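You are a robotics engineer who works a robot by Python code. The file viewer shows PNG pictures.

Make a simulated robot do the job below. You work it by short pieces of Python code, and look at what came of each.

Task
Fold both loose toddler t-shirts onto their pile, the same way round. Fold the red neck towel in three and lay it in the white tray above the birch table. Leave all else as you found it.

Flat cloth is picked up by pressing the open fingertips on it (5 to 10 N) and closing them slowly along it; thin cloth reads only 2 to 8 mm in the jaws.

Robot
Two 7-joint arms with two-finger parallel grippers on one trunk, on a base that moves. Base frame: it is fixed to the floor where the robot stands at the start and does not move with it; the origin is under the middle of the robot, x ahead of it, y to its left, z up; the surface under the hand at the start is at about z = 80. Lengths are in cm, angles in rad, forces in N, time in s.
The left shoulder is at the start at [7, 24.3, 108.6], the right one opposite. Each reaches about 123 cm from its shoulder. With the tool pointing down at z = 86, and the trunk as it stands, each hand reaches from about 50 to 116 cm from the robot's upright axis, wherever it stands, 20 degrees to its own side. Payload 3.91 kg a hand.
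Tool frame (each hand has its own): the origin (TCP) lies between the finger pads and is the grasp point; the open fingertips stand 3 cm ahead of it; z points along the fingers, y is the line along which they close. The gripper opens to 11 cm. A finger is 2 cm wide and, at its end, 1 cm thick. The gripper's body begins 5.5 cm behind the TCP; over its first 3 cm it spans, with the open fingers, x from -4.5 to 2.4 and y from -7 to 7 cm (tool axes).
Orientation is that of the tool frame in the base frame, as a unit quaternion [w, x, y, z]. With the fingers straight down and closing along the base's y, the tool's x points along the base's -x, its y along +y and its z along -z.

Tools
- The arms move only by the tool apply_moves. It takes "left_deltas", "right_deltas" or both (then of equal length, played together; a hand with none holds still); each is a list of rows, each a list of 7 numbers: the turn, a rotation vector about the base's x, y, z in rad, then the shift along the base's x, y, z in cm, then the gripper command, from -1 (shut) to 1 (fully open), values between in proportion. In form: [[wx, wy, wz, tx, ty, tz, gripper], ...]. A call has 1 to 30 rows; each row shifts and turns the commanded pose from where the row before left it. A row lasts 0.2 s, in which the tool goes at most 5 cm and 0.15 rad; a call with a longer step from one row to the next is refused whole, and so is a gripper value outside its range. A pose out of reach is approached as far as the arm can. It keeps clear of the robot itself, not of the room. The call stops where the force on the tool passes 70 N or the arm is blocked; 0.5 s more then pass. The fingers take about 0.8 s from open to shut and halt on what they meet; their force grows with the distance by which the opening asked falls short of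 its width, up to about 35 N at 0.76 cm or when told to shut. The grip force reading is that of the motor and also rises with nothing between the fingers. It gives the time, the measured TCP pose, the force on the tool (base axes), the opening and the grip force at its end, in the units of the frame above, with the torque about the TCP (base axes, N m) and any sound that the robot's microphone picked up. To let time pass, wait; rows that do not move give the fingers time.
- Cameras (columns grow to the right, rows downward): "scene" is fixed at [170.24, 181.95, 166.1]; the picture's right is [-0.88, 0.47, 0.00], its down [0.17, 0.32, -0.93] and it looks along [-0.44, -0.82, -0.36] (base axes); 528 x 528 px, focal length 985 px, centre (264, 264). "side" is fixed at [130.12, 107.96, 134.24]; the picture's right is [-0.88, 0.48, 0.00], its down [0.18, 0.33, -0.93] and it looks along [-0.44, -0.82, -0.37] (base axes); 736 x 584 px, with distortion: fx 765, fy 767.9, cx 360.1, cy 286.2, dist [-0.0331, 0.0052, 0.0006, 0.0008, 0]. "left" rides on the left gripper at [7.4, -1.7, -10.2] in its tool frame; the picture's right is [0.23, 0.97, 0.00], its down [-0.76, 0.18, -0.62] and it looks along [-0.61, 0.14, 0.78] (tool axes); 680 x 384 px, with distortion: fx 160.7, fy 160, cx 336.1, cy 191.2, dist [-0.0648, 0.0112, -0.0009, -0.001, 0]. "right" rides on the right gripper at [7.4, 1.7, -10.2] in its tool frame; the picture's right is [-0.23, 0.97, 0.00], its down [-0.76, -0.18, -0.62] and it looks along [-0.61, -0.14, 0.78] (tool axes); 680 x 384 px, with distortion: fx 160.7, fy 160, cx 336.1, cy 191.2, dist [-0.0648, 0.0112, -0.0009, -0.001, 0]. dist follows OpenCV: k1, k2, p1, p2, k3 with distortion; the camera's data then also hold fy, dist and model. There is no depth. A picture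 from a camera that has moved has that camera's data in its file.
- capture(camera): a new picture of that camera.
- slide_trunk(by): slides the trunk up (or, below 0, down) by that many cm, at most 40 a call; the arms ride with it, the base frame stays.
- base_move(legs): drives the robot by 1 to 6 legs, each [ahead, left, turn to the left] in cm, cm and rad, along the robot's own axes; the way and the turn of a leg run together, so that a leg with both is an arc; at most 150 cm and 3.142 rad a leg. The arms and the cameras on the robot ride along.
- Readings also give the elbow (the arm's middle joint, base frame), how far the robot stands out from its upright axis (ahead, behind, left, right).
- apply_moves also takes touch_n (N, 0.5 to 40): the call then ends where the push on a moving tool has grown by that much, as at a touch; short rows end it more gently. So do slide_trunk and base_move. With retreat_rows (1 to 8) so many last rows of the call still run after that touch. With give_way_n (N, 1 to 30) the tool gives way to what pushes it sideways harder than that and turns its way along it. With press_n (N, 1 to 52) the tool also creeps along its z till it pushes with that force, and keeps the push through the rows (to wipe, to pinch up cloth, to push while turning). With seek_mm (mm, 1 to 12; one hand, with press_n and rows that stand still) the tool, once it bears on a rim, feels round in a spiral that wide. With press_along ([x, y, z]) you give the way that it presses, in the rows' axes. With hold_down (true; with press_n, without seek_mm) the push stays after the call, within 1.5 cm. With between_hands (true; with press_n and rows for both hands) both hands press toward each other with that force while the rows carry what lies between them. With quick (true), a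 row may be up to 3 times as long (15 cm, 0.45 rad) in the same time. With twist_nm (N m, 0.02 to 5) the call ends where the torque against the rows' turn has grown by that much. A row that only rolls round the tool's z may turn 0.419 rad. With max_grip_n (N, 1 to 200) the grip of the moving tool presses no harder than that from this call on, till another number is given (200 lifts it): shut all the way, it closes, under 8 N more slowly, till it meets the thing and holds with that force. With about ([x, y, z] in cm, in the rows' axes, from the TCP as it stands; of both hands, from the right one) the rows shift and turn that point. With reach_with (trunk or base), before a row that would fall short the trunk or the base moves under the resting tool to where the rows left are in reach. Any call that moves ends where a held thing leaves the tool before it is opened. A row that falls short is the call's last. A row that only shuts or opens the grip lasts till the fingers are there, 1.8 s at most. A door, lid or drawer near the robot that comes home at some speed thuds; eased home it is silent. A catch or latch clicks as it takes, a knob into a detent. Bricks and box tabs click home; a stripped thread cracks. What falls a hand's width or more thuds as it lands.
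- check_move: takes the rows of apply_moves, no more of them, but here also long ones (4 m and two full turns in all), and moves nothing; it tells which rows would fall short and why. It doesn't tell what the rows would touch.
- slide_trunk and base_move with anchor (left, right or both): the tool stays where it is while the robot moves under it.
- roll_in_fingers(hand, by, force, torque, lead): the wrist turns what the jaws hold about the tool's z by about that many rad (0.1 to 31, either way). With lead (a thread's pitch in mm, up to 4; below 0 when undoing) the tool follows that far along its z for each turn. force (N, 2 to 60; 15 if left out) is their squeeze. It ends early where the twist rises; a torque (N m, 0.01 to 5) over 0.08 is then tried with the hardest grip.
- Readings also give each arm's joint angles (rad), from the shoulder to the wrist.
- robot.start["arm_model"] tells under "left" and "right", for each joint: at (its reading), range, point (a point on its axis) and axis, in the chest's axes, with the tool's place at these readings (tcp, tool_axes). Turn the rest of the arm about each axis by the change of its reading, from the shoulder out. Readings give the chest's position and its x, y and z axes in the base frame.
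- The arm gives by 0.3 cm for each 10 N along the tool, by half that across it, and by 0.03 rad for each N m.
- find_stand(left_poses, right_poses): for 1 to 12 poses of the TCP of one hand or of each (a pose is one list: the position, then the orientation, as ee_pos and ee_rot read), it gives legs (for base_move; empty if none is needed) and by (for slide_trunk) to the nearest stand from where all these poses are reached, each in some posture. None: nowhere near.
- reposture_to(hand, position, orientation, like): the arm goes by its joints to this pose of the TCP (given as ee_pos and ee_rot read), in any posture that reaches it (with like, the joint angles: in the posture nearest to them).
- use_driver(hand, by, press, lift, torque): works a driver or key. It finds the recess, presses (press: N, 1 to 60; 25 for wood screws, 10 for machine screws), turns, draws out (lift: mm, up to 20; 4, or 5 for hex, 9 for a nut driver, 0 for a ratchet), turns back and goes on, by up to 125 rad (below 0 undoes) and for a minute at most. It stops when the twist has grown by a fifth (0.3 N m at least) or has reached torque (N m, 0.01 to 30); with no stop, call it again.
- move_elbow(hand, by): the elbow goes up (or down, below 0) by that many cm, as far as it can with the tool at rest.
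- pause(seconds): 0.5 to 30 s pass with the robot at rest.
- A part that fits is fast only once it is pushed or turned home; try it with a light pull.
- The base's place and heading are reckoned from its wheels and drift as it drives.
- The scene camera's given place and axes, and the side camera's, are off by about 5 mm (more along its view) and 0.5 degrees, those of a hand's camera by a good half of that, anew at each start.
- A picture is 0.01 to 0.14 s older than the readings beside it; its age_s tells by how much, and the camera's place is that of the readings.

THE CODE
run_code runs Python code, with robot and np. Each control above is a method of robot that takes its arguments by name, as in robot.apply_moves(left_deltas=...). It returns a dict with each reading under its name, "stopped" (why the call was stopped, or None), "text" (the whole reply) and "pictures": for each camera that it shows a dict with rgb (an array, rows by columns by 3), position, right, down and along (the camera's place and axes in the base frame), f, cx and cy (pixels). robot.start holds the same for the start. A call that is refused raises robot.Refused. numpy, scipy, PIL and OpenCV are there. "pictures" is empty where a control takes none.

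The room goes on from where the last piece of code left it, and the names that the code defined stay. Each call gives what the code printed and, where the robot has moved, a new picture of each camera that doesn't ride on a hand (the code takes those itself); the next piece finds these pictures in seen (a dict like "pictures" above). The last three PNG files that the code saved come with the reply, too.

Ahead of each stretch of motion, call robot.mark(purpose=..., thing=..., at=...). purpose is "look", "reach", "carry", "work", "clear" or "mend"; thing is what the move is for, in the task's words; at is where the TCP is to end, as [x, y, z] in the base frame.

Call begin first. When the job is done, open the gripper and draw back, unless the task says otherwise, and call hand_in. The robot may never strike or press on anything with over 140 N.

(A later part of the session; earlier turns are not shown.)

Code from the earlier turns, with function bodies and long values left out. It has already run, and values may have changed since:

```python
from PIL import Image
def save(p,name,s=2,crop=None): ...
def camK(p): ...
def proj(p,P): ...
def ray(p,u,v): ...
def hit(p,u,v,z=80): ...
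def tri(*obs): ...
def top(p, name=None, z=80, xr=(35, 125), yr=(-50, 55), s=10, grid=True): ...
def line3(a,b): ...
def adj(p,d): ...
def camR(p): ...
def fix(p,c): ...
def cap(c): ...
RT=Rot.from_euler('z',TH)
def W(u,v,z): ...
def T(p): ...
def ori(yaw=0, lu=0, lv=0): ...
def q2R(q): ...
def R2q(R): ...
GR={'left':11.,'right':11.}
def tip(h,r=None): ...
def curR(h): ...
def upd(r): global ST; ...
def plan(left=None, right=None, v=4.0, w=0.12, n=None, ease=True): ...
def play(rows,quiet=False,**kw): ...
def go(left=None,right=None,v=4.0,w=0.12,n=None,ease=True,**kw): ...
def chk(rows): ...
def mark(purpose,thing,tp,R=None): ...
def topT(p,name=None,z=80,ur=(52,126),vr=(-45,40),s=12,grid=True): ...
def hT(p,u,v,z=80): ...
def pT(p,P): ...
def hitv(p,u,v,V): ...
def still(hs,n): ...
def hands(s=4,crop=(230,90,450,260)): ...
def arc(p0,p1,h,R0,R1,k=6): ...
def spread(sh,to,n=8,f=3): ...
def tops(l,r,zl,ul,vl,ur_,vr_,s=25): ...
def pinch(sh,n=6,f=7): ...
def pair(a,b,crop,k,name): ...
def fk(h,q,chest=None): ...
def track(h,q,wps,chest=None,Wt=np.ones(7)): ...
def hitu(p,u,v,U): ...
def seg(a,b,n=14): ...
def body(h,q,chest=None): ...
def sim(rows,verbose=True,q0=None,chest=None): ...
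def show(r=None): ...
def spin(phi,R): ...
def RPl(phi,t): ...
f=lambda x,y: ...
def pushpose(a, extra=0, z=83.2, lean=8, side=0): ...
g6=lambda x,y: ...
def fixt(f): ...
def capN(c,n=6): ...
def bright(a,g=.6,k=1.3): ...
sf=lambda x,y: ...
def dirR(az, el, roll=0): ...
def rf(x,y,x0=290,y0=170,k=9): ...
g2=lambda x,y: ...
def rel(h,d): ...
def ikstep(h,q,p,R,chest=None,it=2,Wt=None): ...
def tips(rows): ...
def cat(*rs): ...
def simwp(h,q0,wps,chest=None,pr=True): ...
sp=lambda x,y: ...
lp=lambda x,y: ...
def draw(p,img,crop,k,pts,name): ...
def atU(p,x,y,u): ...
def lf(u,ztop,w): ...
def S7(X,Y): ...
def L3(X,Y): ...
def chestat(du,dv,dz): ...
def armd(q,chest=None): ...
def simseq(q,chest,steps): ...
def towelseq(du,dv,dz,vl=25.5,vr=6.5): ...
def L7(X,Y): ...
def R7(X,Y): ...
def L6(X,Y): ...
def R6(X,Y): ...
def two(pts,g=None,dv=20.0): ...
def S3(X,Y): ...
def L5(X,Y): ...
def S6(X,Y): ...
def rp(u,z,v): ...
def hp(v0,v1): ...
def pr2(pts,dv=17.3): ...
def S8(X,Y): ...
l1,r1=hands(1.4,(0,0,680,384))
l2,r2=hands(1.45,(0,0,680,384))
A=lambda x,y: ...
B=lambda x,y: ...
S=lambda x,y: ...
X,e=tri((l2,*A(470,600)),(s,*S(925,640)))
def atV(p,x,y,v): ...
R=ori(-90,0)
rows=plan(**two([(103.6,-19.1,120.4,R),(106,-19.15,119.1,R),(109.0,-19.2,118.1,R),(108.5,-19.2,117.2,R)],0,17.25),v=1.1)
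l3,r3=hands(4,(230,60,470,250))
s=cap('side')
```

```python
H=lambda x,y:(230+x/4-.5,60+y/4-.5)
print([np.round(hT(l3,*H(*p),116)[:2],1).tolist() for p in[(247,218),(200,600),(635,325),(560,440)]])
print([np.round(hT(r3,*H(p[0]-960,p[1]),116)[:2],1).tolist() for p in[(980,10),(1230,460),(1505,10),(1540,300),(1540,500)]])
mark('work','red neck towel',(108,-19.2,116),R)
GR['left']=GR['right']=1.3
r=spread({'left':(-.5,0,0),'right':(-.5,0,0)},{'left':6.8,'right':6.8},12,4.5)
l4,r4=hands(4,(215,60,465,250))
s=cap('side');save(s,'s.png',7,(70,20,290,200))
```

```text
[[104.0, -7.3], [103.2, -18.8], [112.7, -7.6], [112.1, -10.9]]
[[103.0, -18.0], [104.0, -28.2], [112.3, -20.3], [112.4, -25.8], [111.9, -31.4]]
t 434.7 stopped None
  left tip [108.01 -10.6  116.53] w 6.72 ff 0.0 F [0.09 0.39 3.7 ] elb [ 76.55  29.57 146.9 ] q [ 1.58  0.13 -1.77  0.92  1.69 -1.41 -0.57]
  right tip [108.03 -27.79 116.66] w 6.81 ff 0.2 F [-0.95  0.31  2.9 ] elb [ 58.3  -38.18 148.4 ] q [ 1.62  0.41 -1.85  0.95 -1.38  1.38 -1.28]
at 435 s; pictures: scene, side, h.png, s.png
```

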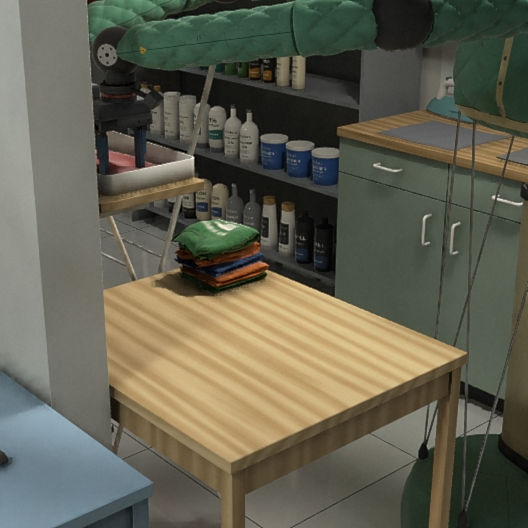

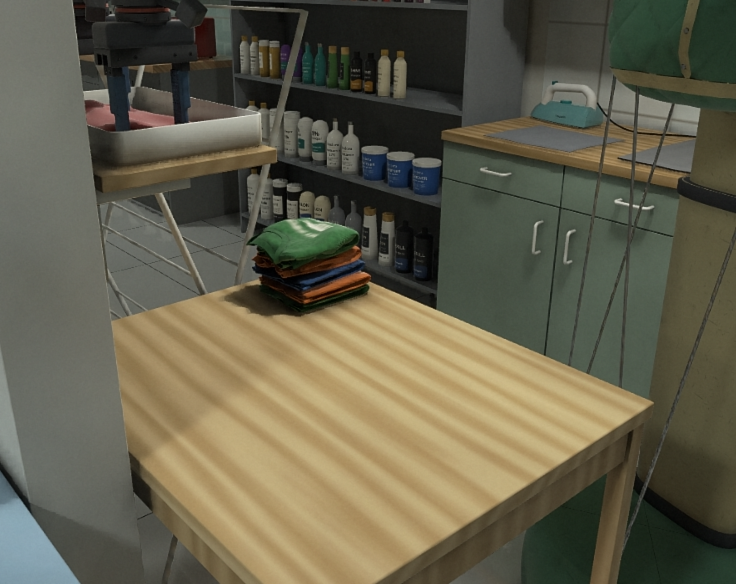

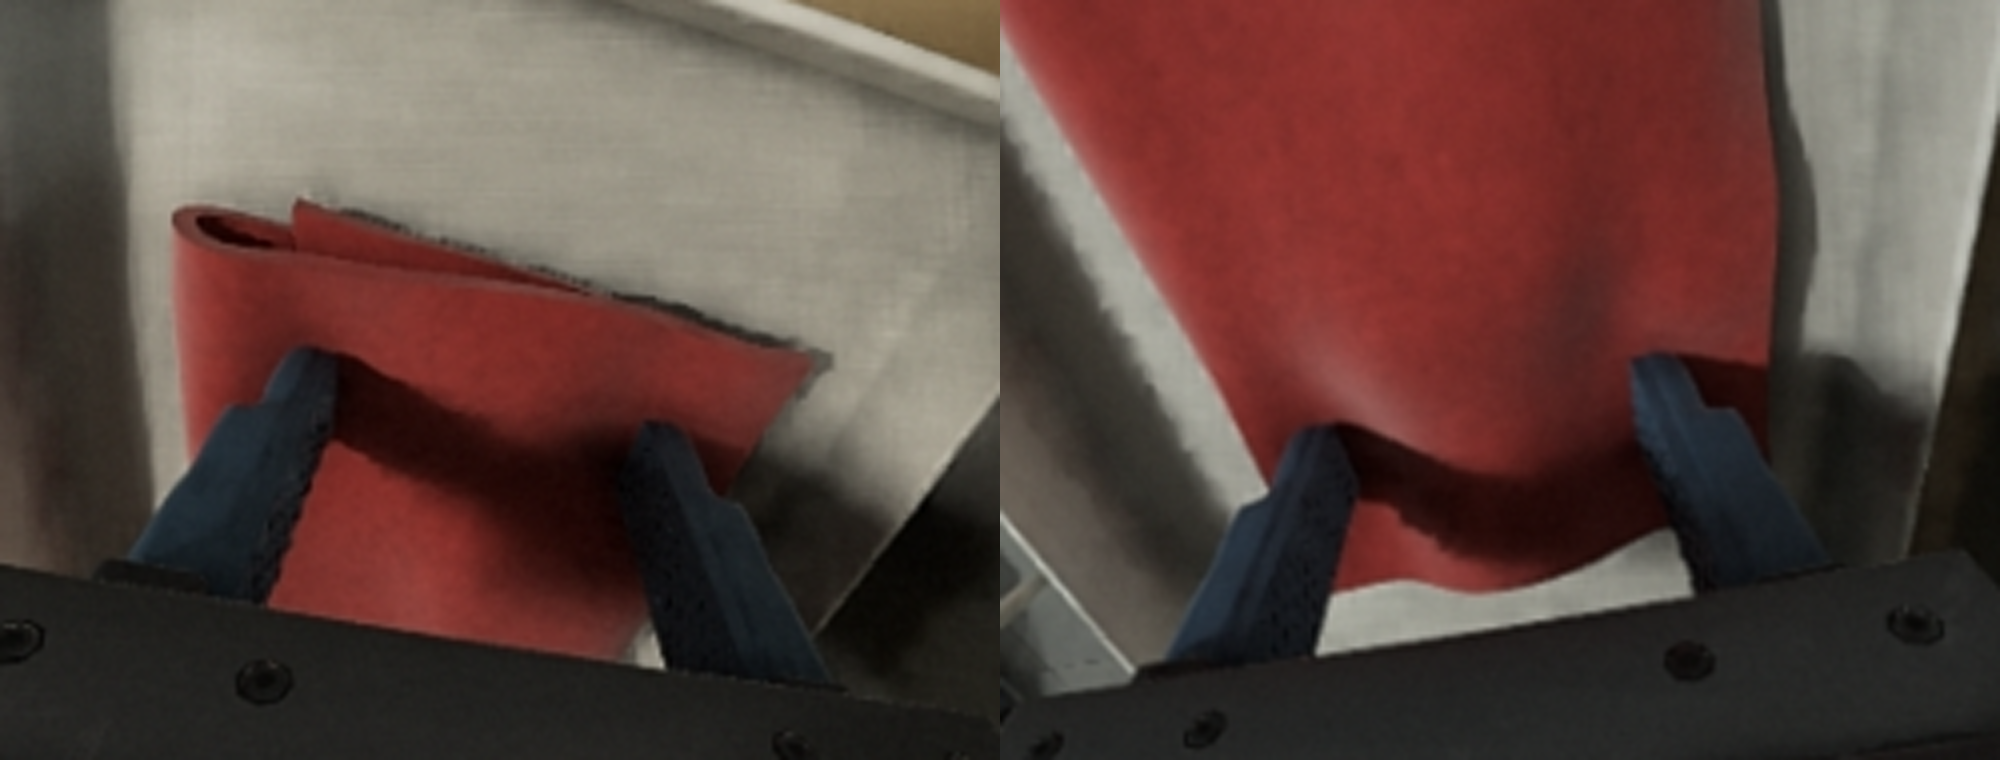

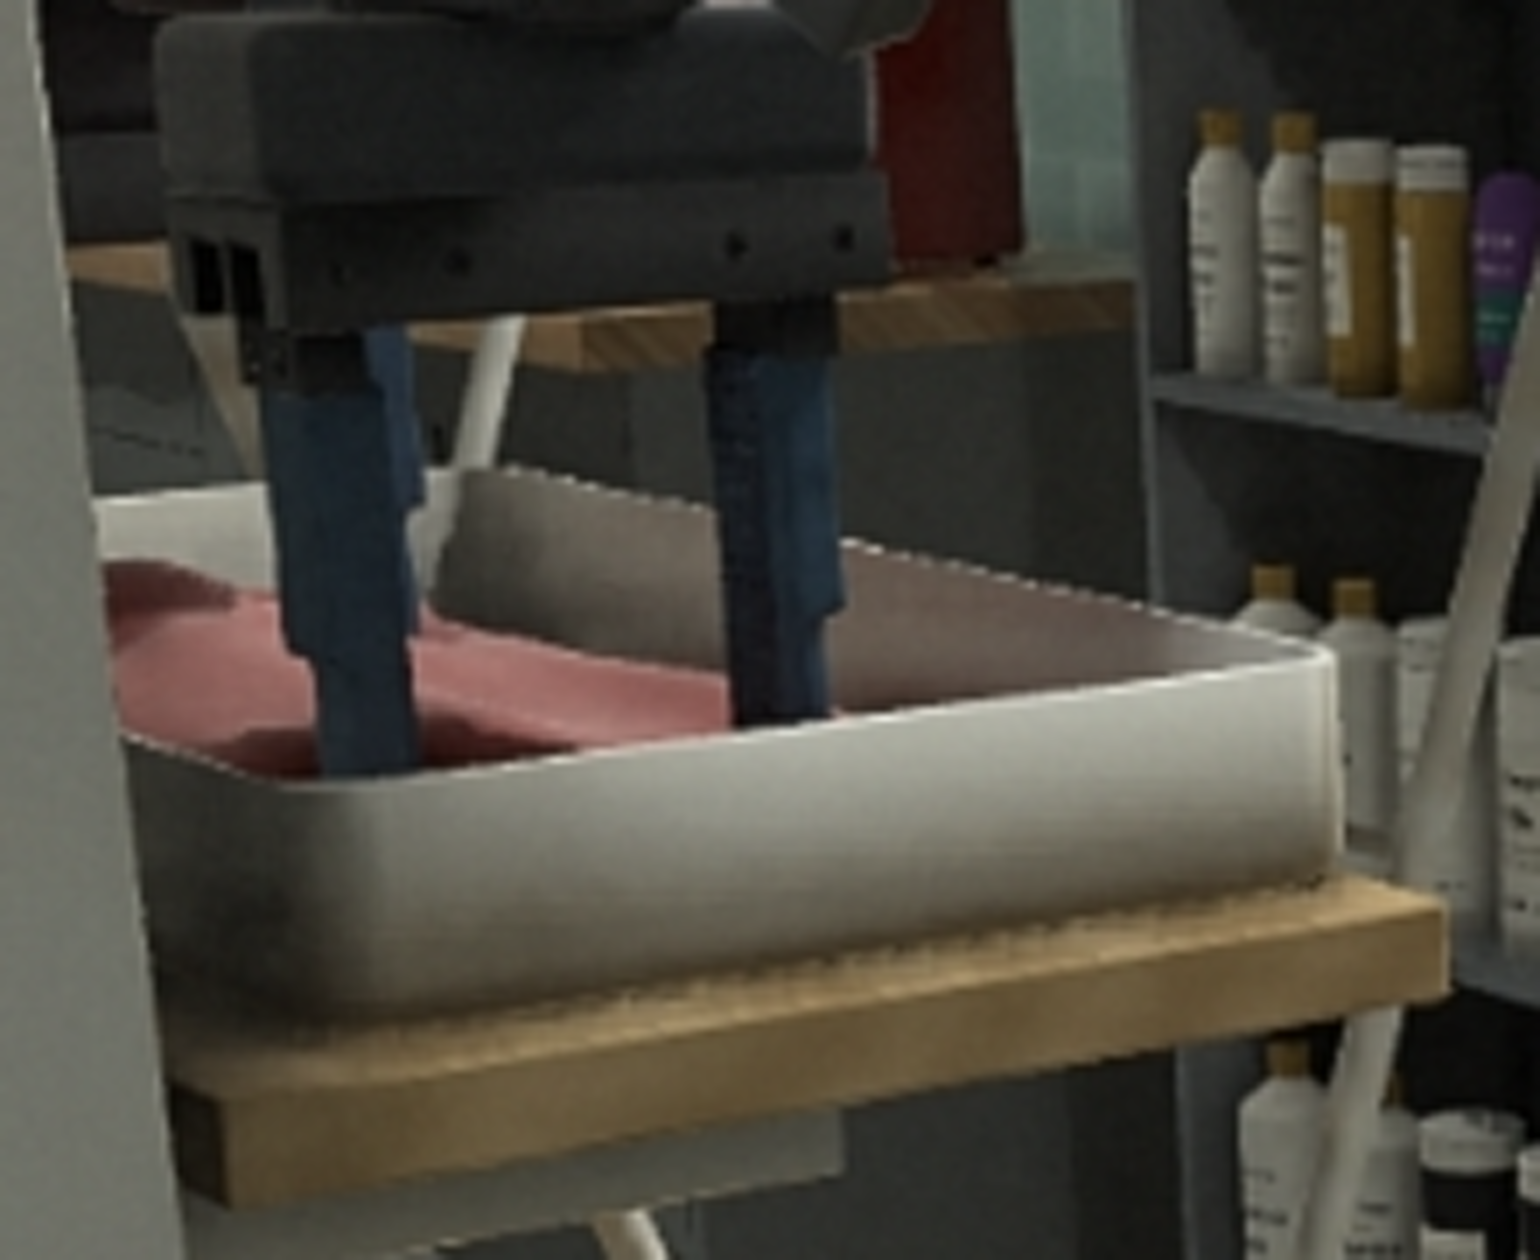

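```python
H=lambda x,y:(215+x/4-.5,60+y/4-.5)
print([np.round(hT(l4,*H(*p),116.3)[:2],1).tolist() for p in[(173,218),(188,450),(298,202),(812,355),(745,465),(625,650)]])
print([np.round(hT(r4,*H(p[0]-1000,p[1]),116.3)[:2],1).tolist() for p in[(1005,35),(1260,480),(1760,10),(1775,200),(1770,440),(1340,590),(1500,590),(1670,528)]])
save(bright(l4['rgb'],0.7,1.0) if False else l4,'a.png',10,(245,95,435,175))
save(r4,'b.png',4,(150,0,500,260))
```

```text
[[101.2, -7.6], [101.3, -12.9], [103.6, -6.8], [114.5, -7.4], [114.4, -10.3], [113.9, -17.3]]
[[101.5, -18.2], [101.9, -27.9], [114.2, -20.9], [114.5, -24.0], [114.6, -29.5], [102.6, -32.0], [107.1, -33.0], [112.0, -31.8]]
at 435 s; pictures: a.png, b.png
```

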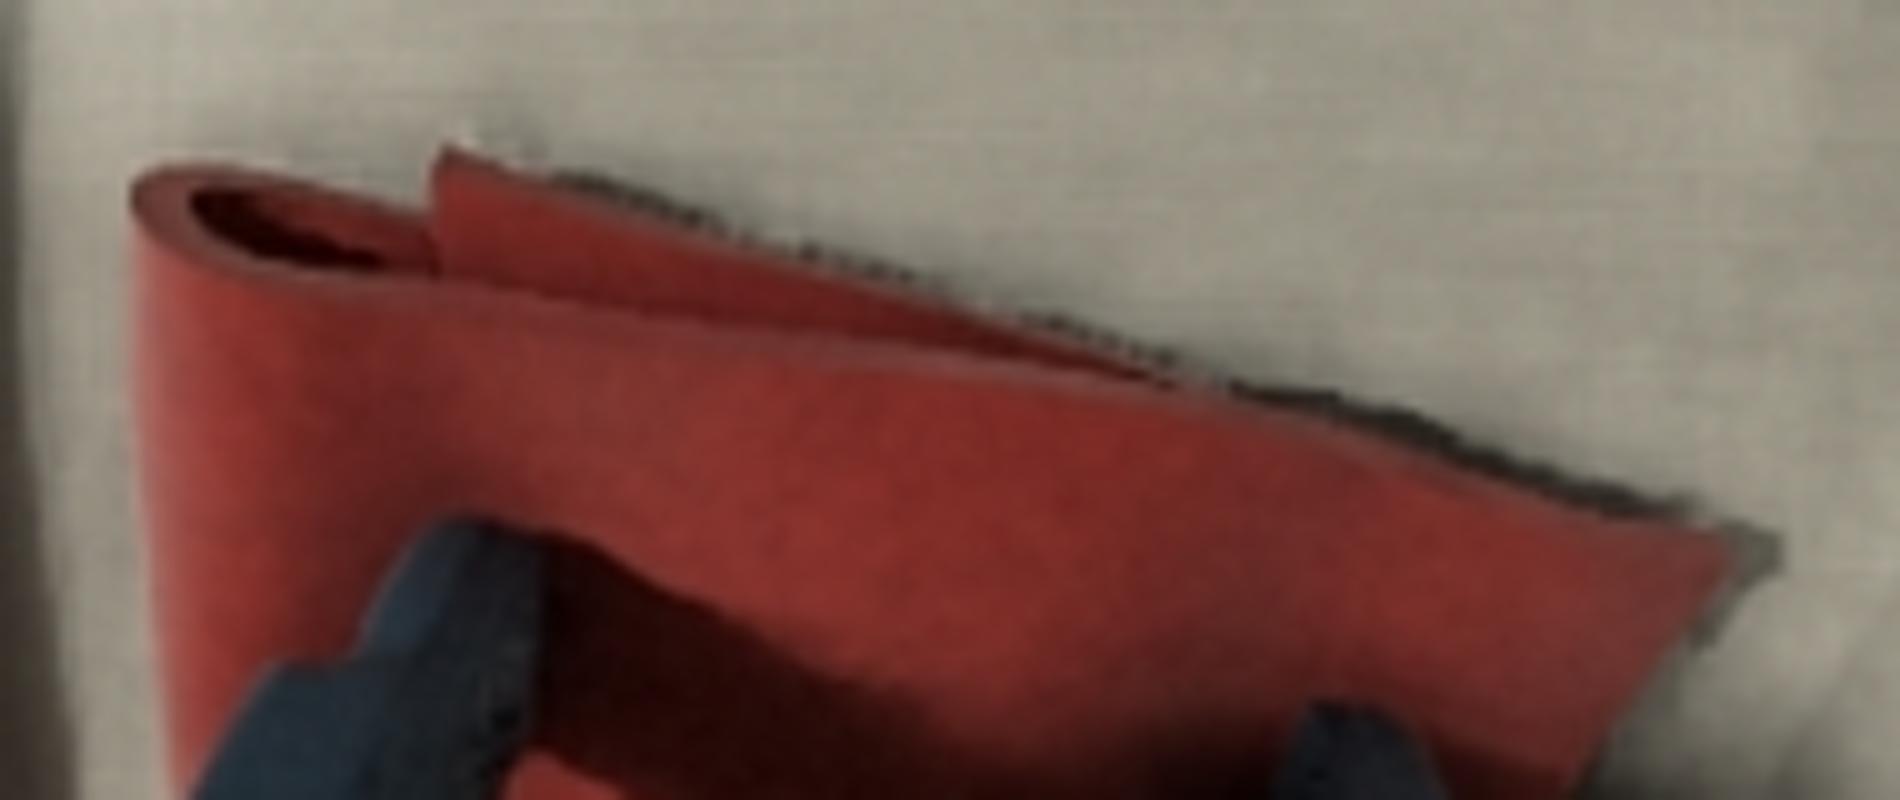

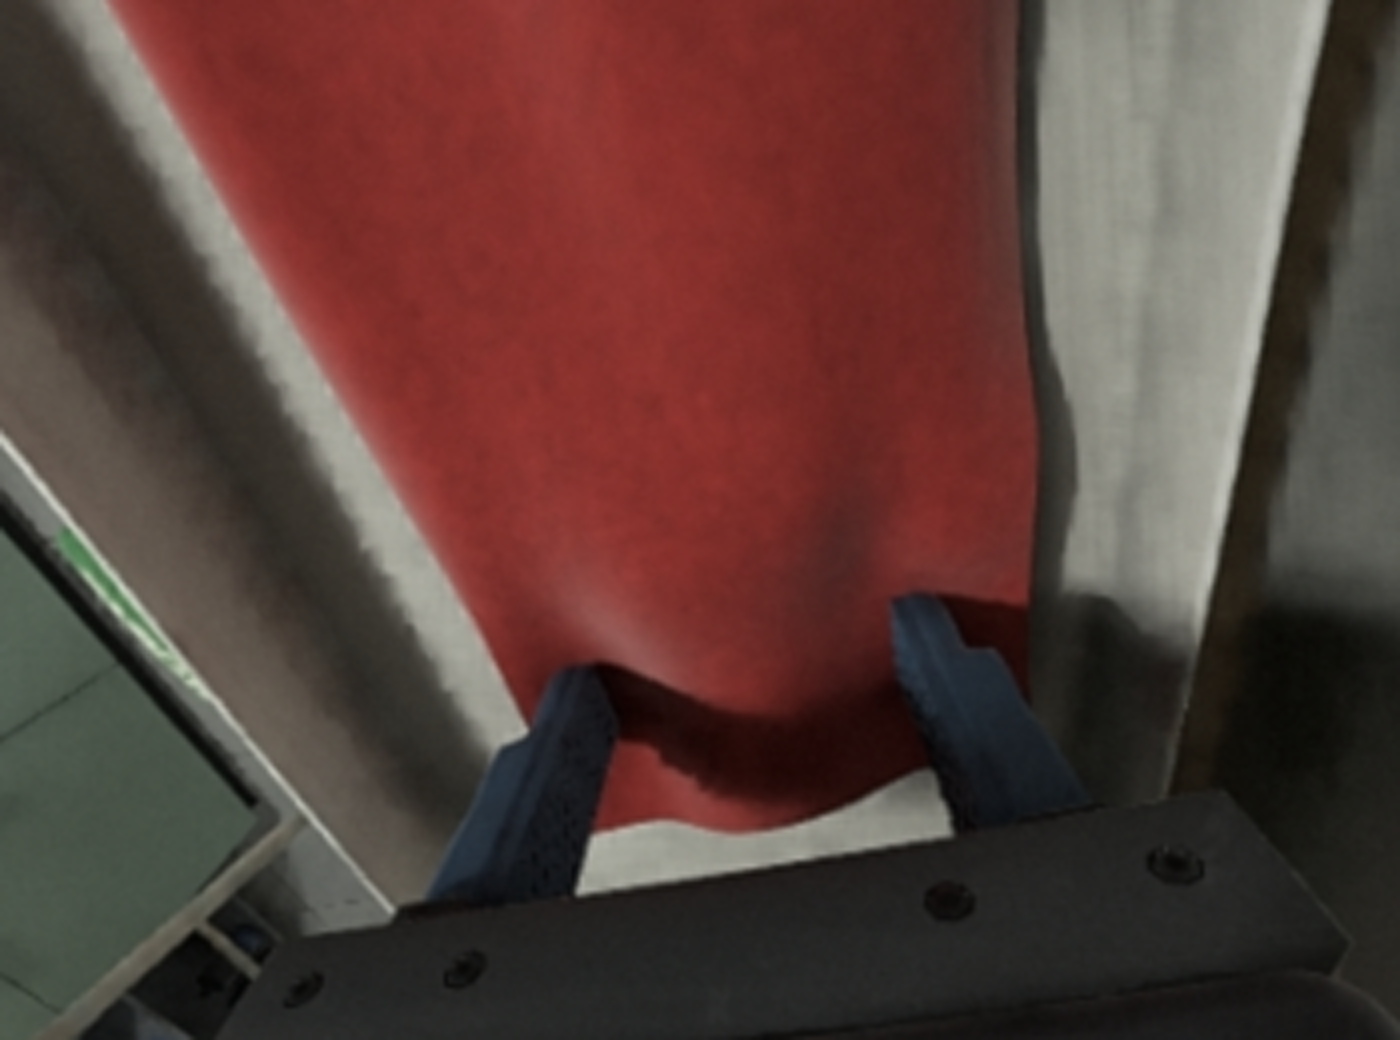

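```python
r=spread({'left':(-.1,0,0),'right':(-.4,0,0)},{'left':7.2,'right':7.9},3,5)
l5,r5=hands(4,(215,60,465,250))
s=cap('side');save(s,'s.png',7,(70,20,290,200))
```

```text
t 436.0 stopped None
  left tip [107.87 -10.62 116.47] w 7.2 ff 0.0 F [-0.18  0.55  4.4 ] elb [ 76.63  29.45 146.8 ] q [ 1.58  0.13 -1.77  0.92  1.69 -1.42 -0.57]
  right tip [107.66 -27.74 116.57] w 7.86 ff 0.2 F [0.03 0.61 4.1 ] elb [ 58.01 -38.53 148.5 ] q [ 1.62  0.42 -1.85  0.97 -1.39  1.38 -1.26]
at 436 s; pictures: scene, side, h.png, s.png
```

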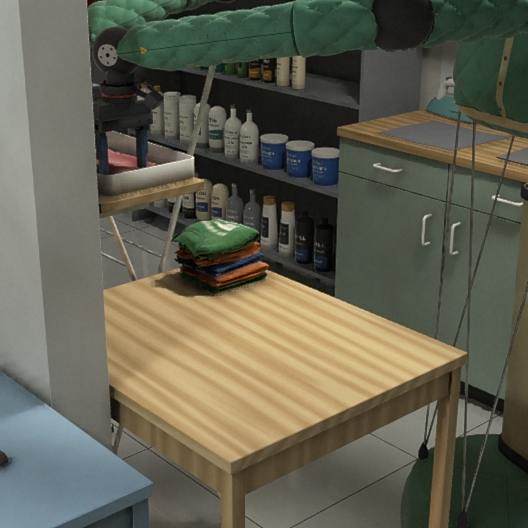

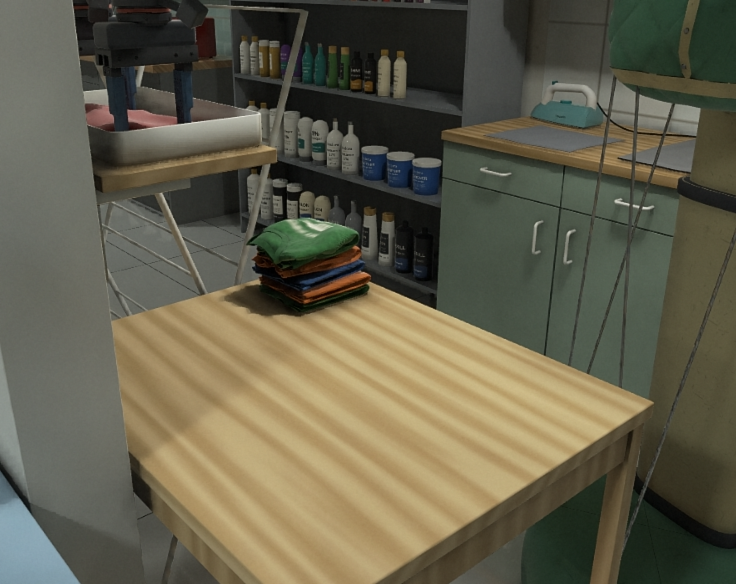

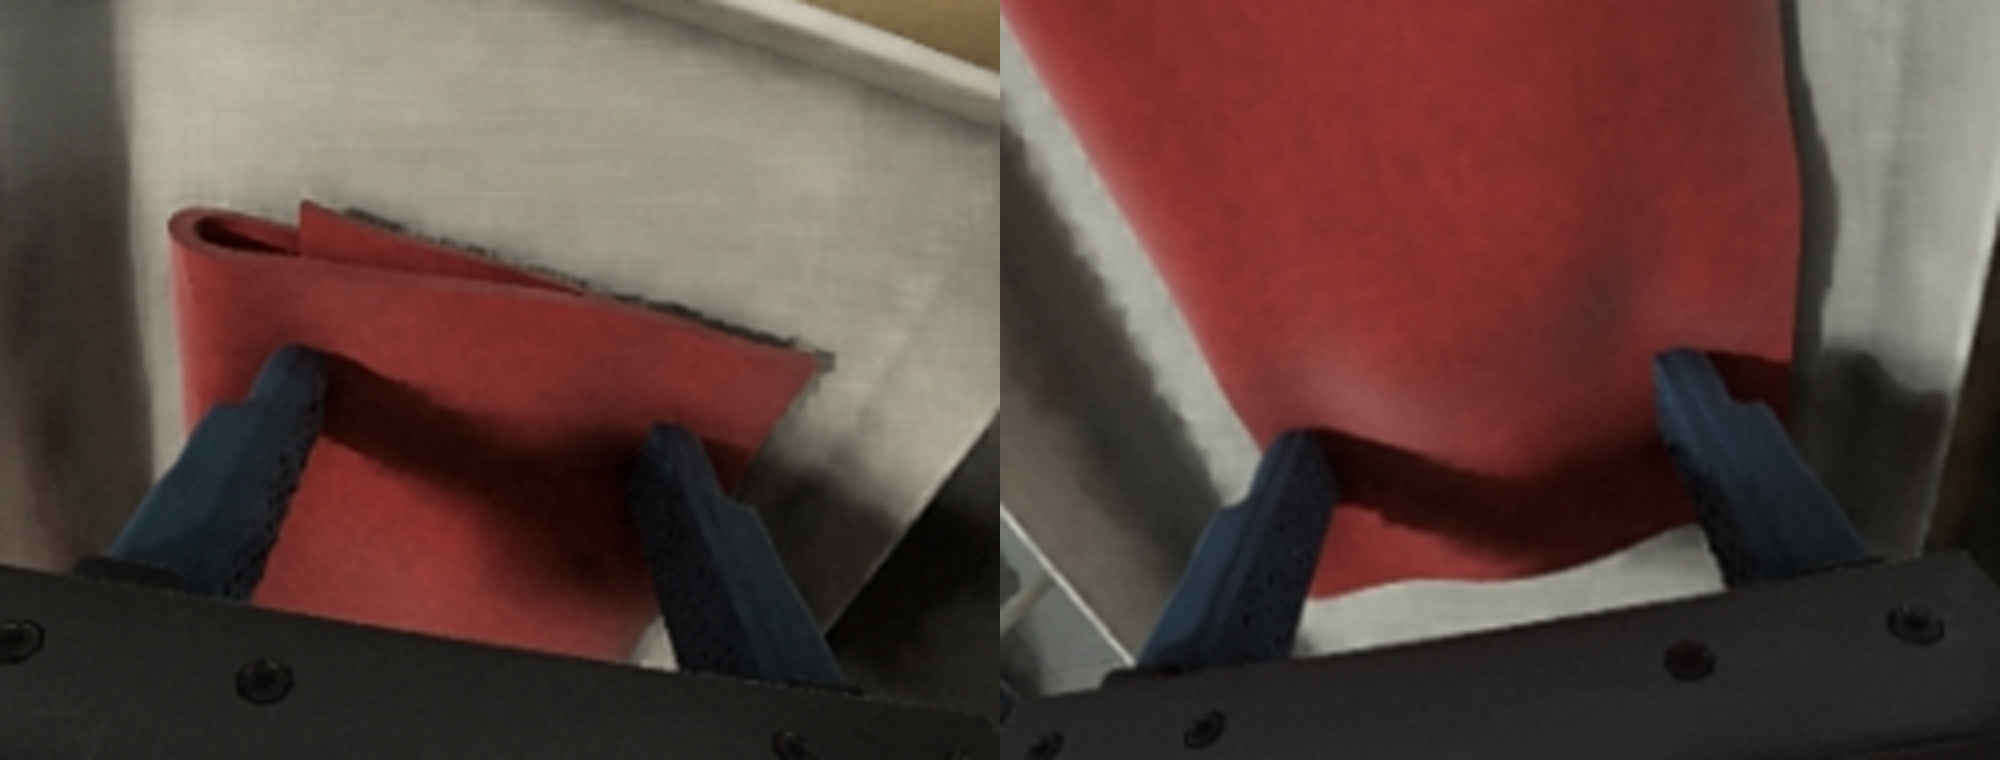

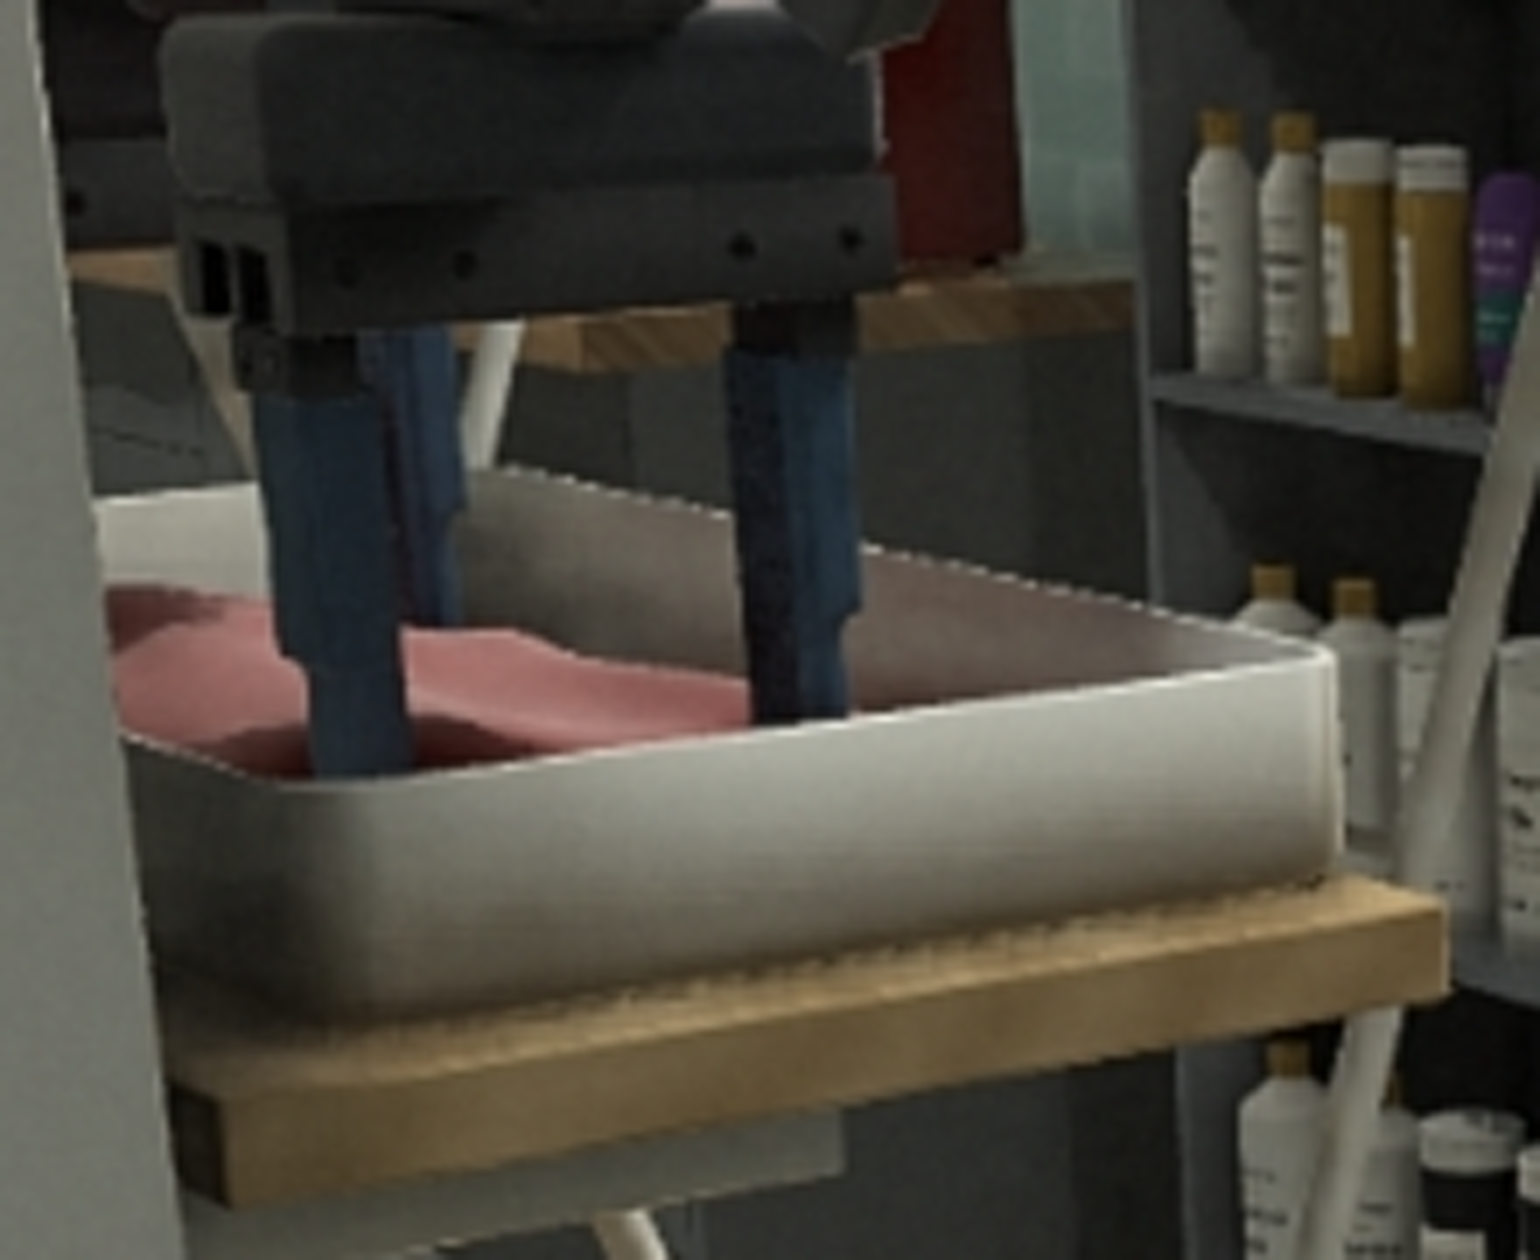

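```python
mark('clear','red neck towel',(104,-19.2,128),R)
rows=plan(left=[((107.8,-10.6,120),R,7.2),((104,-11.5,128),ori(-90,-3),11)],right=[((107.6,-27.8,120),R,7.9),((104,-29,128),ori(-90,-3),11)],v=2.5)
q=sim(rows)
r=play(rows,max_grip_n=200)
l6,r6=hands(3.5,(205,0,485,240))
s=cap('side');save(s,'s.png',7,(70,20,290,200))
```

```text
6 rows; tight: {'left wall': (5.21, 0, 'body'), 'right wall': (5.42, 0, 'body'), 'arms': (2.12, 0, 'wrist/cam')}
    left elbow [ 77.33  31.97 153.76] [ 1.71  0.18 -1.74  1.11  1.71 -1.47 -0.44]
    right elbow [ 54.45 -44.12 154.53] [ 1.76  0.54 -1.83  1.17 -1.38  1.43 -1.18]
t 438.5 stopped None
  left tip [103.76 -11.37 127.99] w 10.98 ff 0.0 F [ 0.   0.  -0.2] elb [ 76.63  33.14 153.8 ] q [ 1.71  0.2  -1.74  1.13  1.7  -1.47 -0.43]
  right tip [103.76 -28.95 128.07] w 10.98 ff 0.1 F [-0.75 -0.14  0.  ] elb [ 53.47 -43.76 154.7 ] q [ 1.76  0.54 -1.82  1.18 -1.39  1.44 -1.18]
at 438 s; pictures: scene, side, h.png, s.png
```

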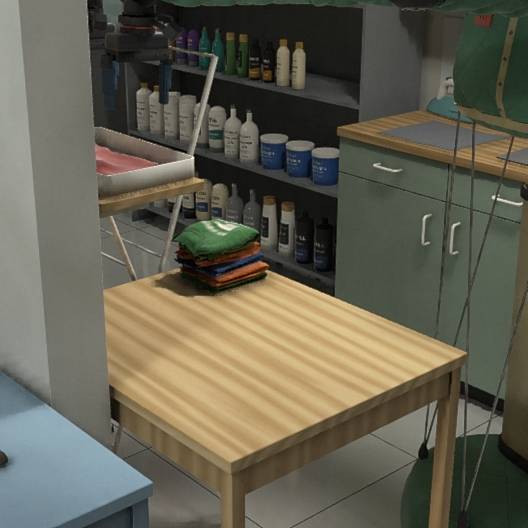

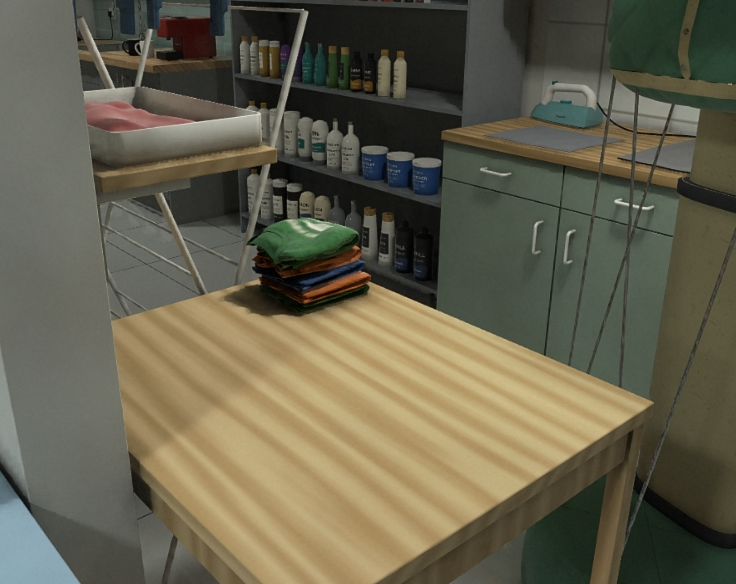

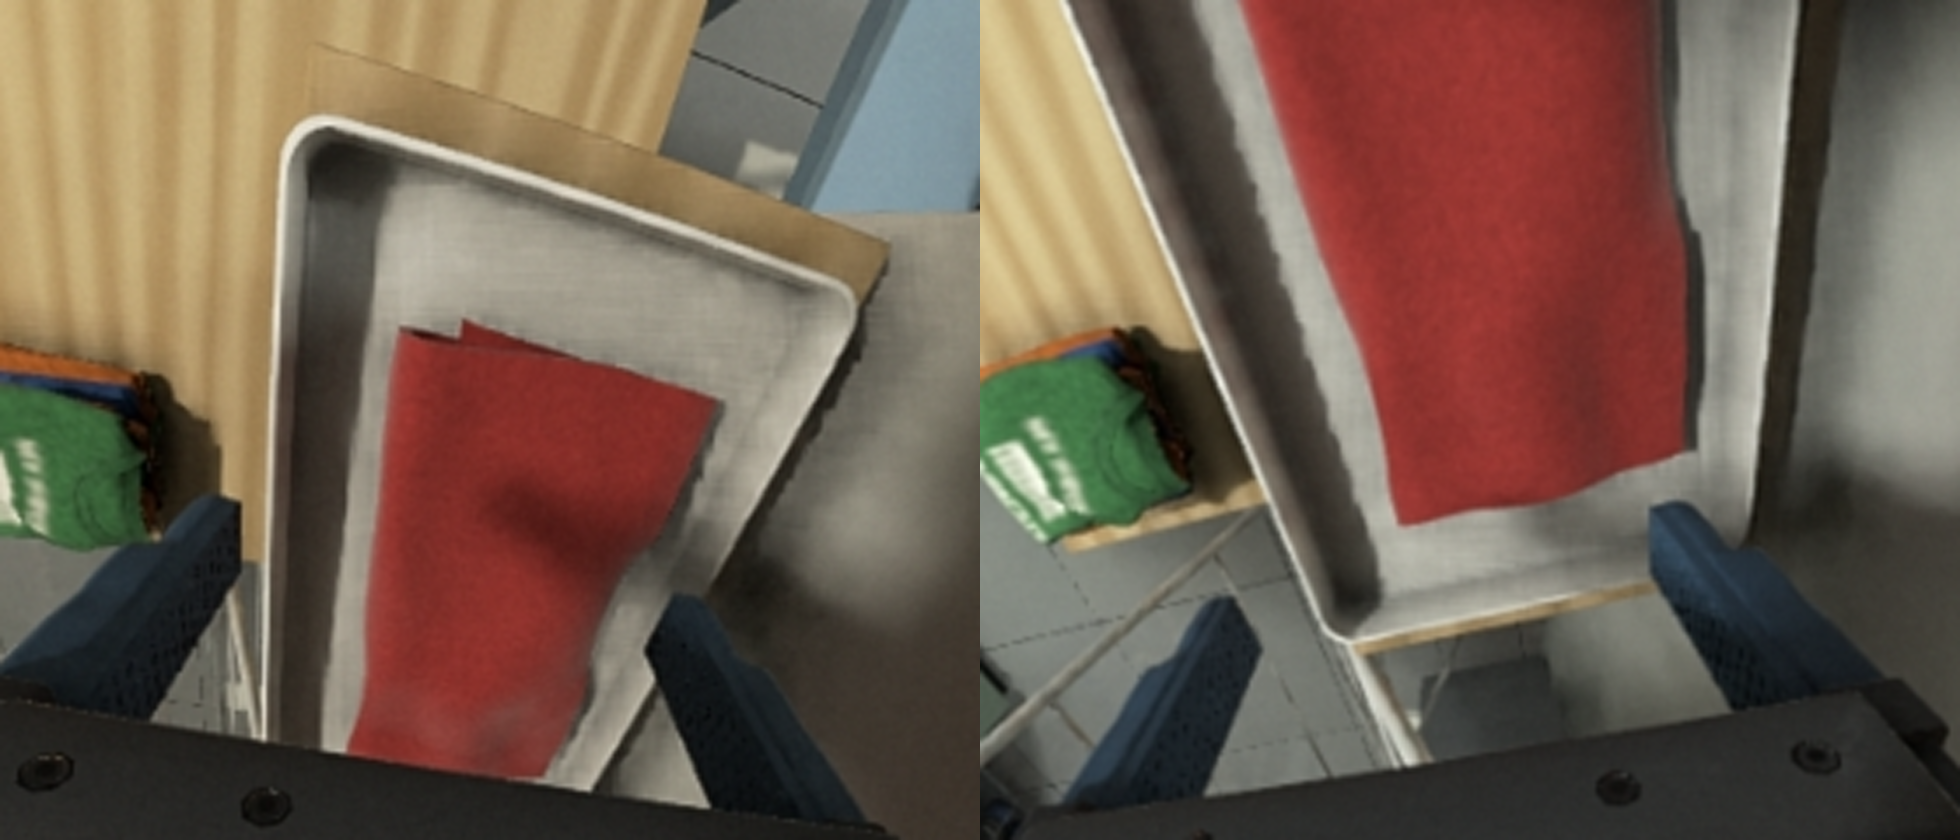

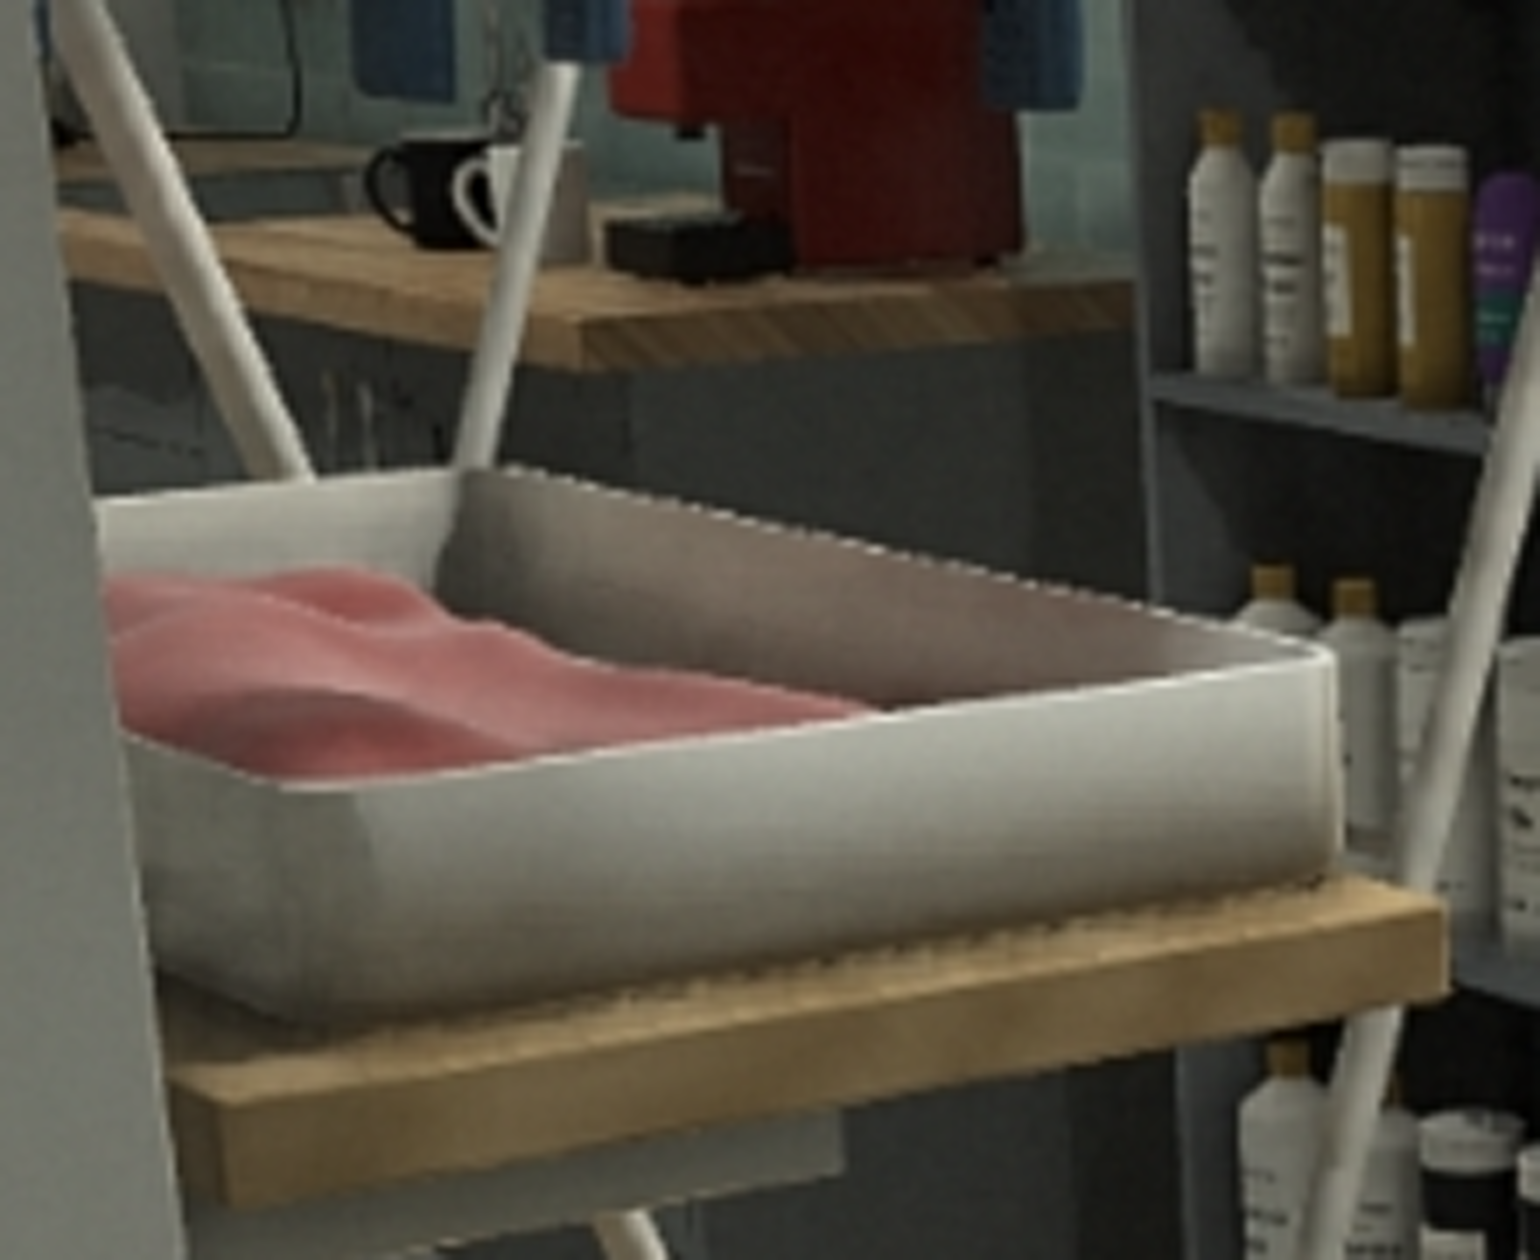

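```python
a=topT(l6,'a.png',116.5,(94,120),(-39,1),30)
b=topT(r6,'b.png',116.5,(94,120),(-39,1),30)
S2=lambda x,y:(70+x/7-.5,20+y/7-.5)
for p,vs in[((300,690),(-13,-15,-17)),((225,595),(-21,-24,-27)),((350,568),(-28,-30,-31.5)),((490,620),(-24,-27)),((700,675),(-18,-21))]:
    print(p,[np.round(atV(s,*S2(*p),v),1).tolist() for v in vs])
Image.fromarray(np.hstack([np.clip((p['rgb'][0:250,230:460].astype(float)[...,0:1].repeat(3,2)-110)*3,0,255).astype(np.uint8) for p in(l6,r6)])).resize((1840,1000),Image.BICUBIC).save('h.png')
```

```text
(300, 690) [[112.3, -13.0, 118.3], [111.4, -15.0, 117.9], [110.6, -17.0, 117.6]]
(225, 595) [[110.1, -21.0, 118.8], [108.9, -24.0, 118.3], [107.6, -27.0, 117.8]]
(350, 568) [[104.6, -28.0, 118.0], [103.7, -30.0, 117.6], [103.0, -31.5, 117.4]]
(490, 620) [[103.5, -24.0, 117.3], [102.1, -27.0, 116.8]]
(700, 675) [[102.1, -18.0, 116.8], [100.6, -21.0, 116.3]]
at 438 s; pictures: a.png, b.png, h.png
```

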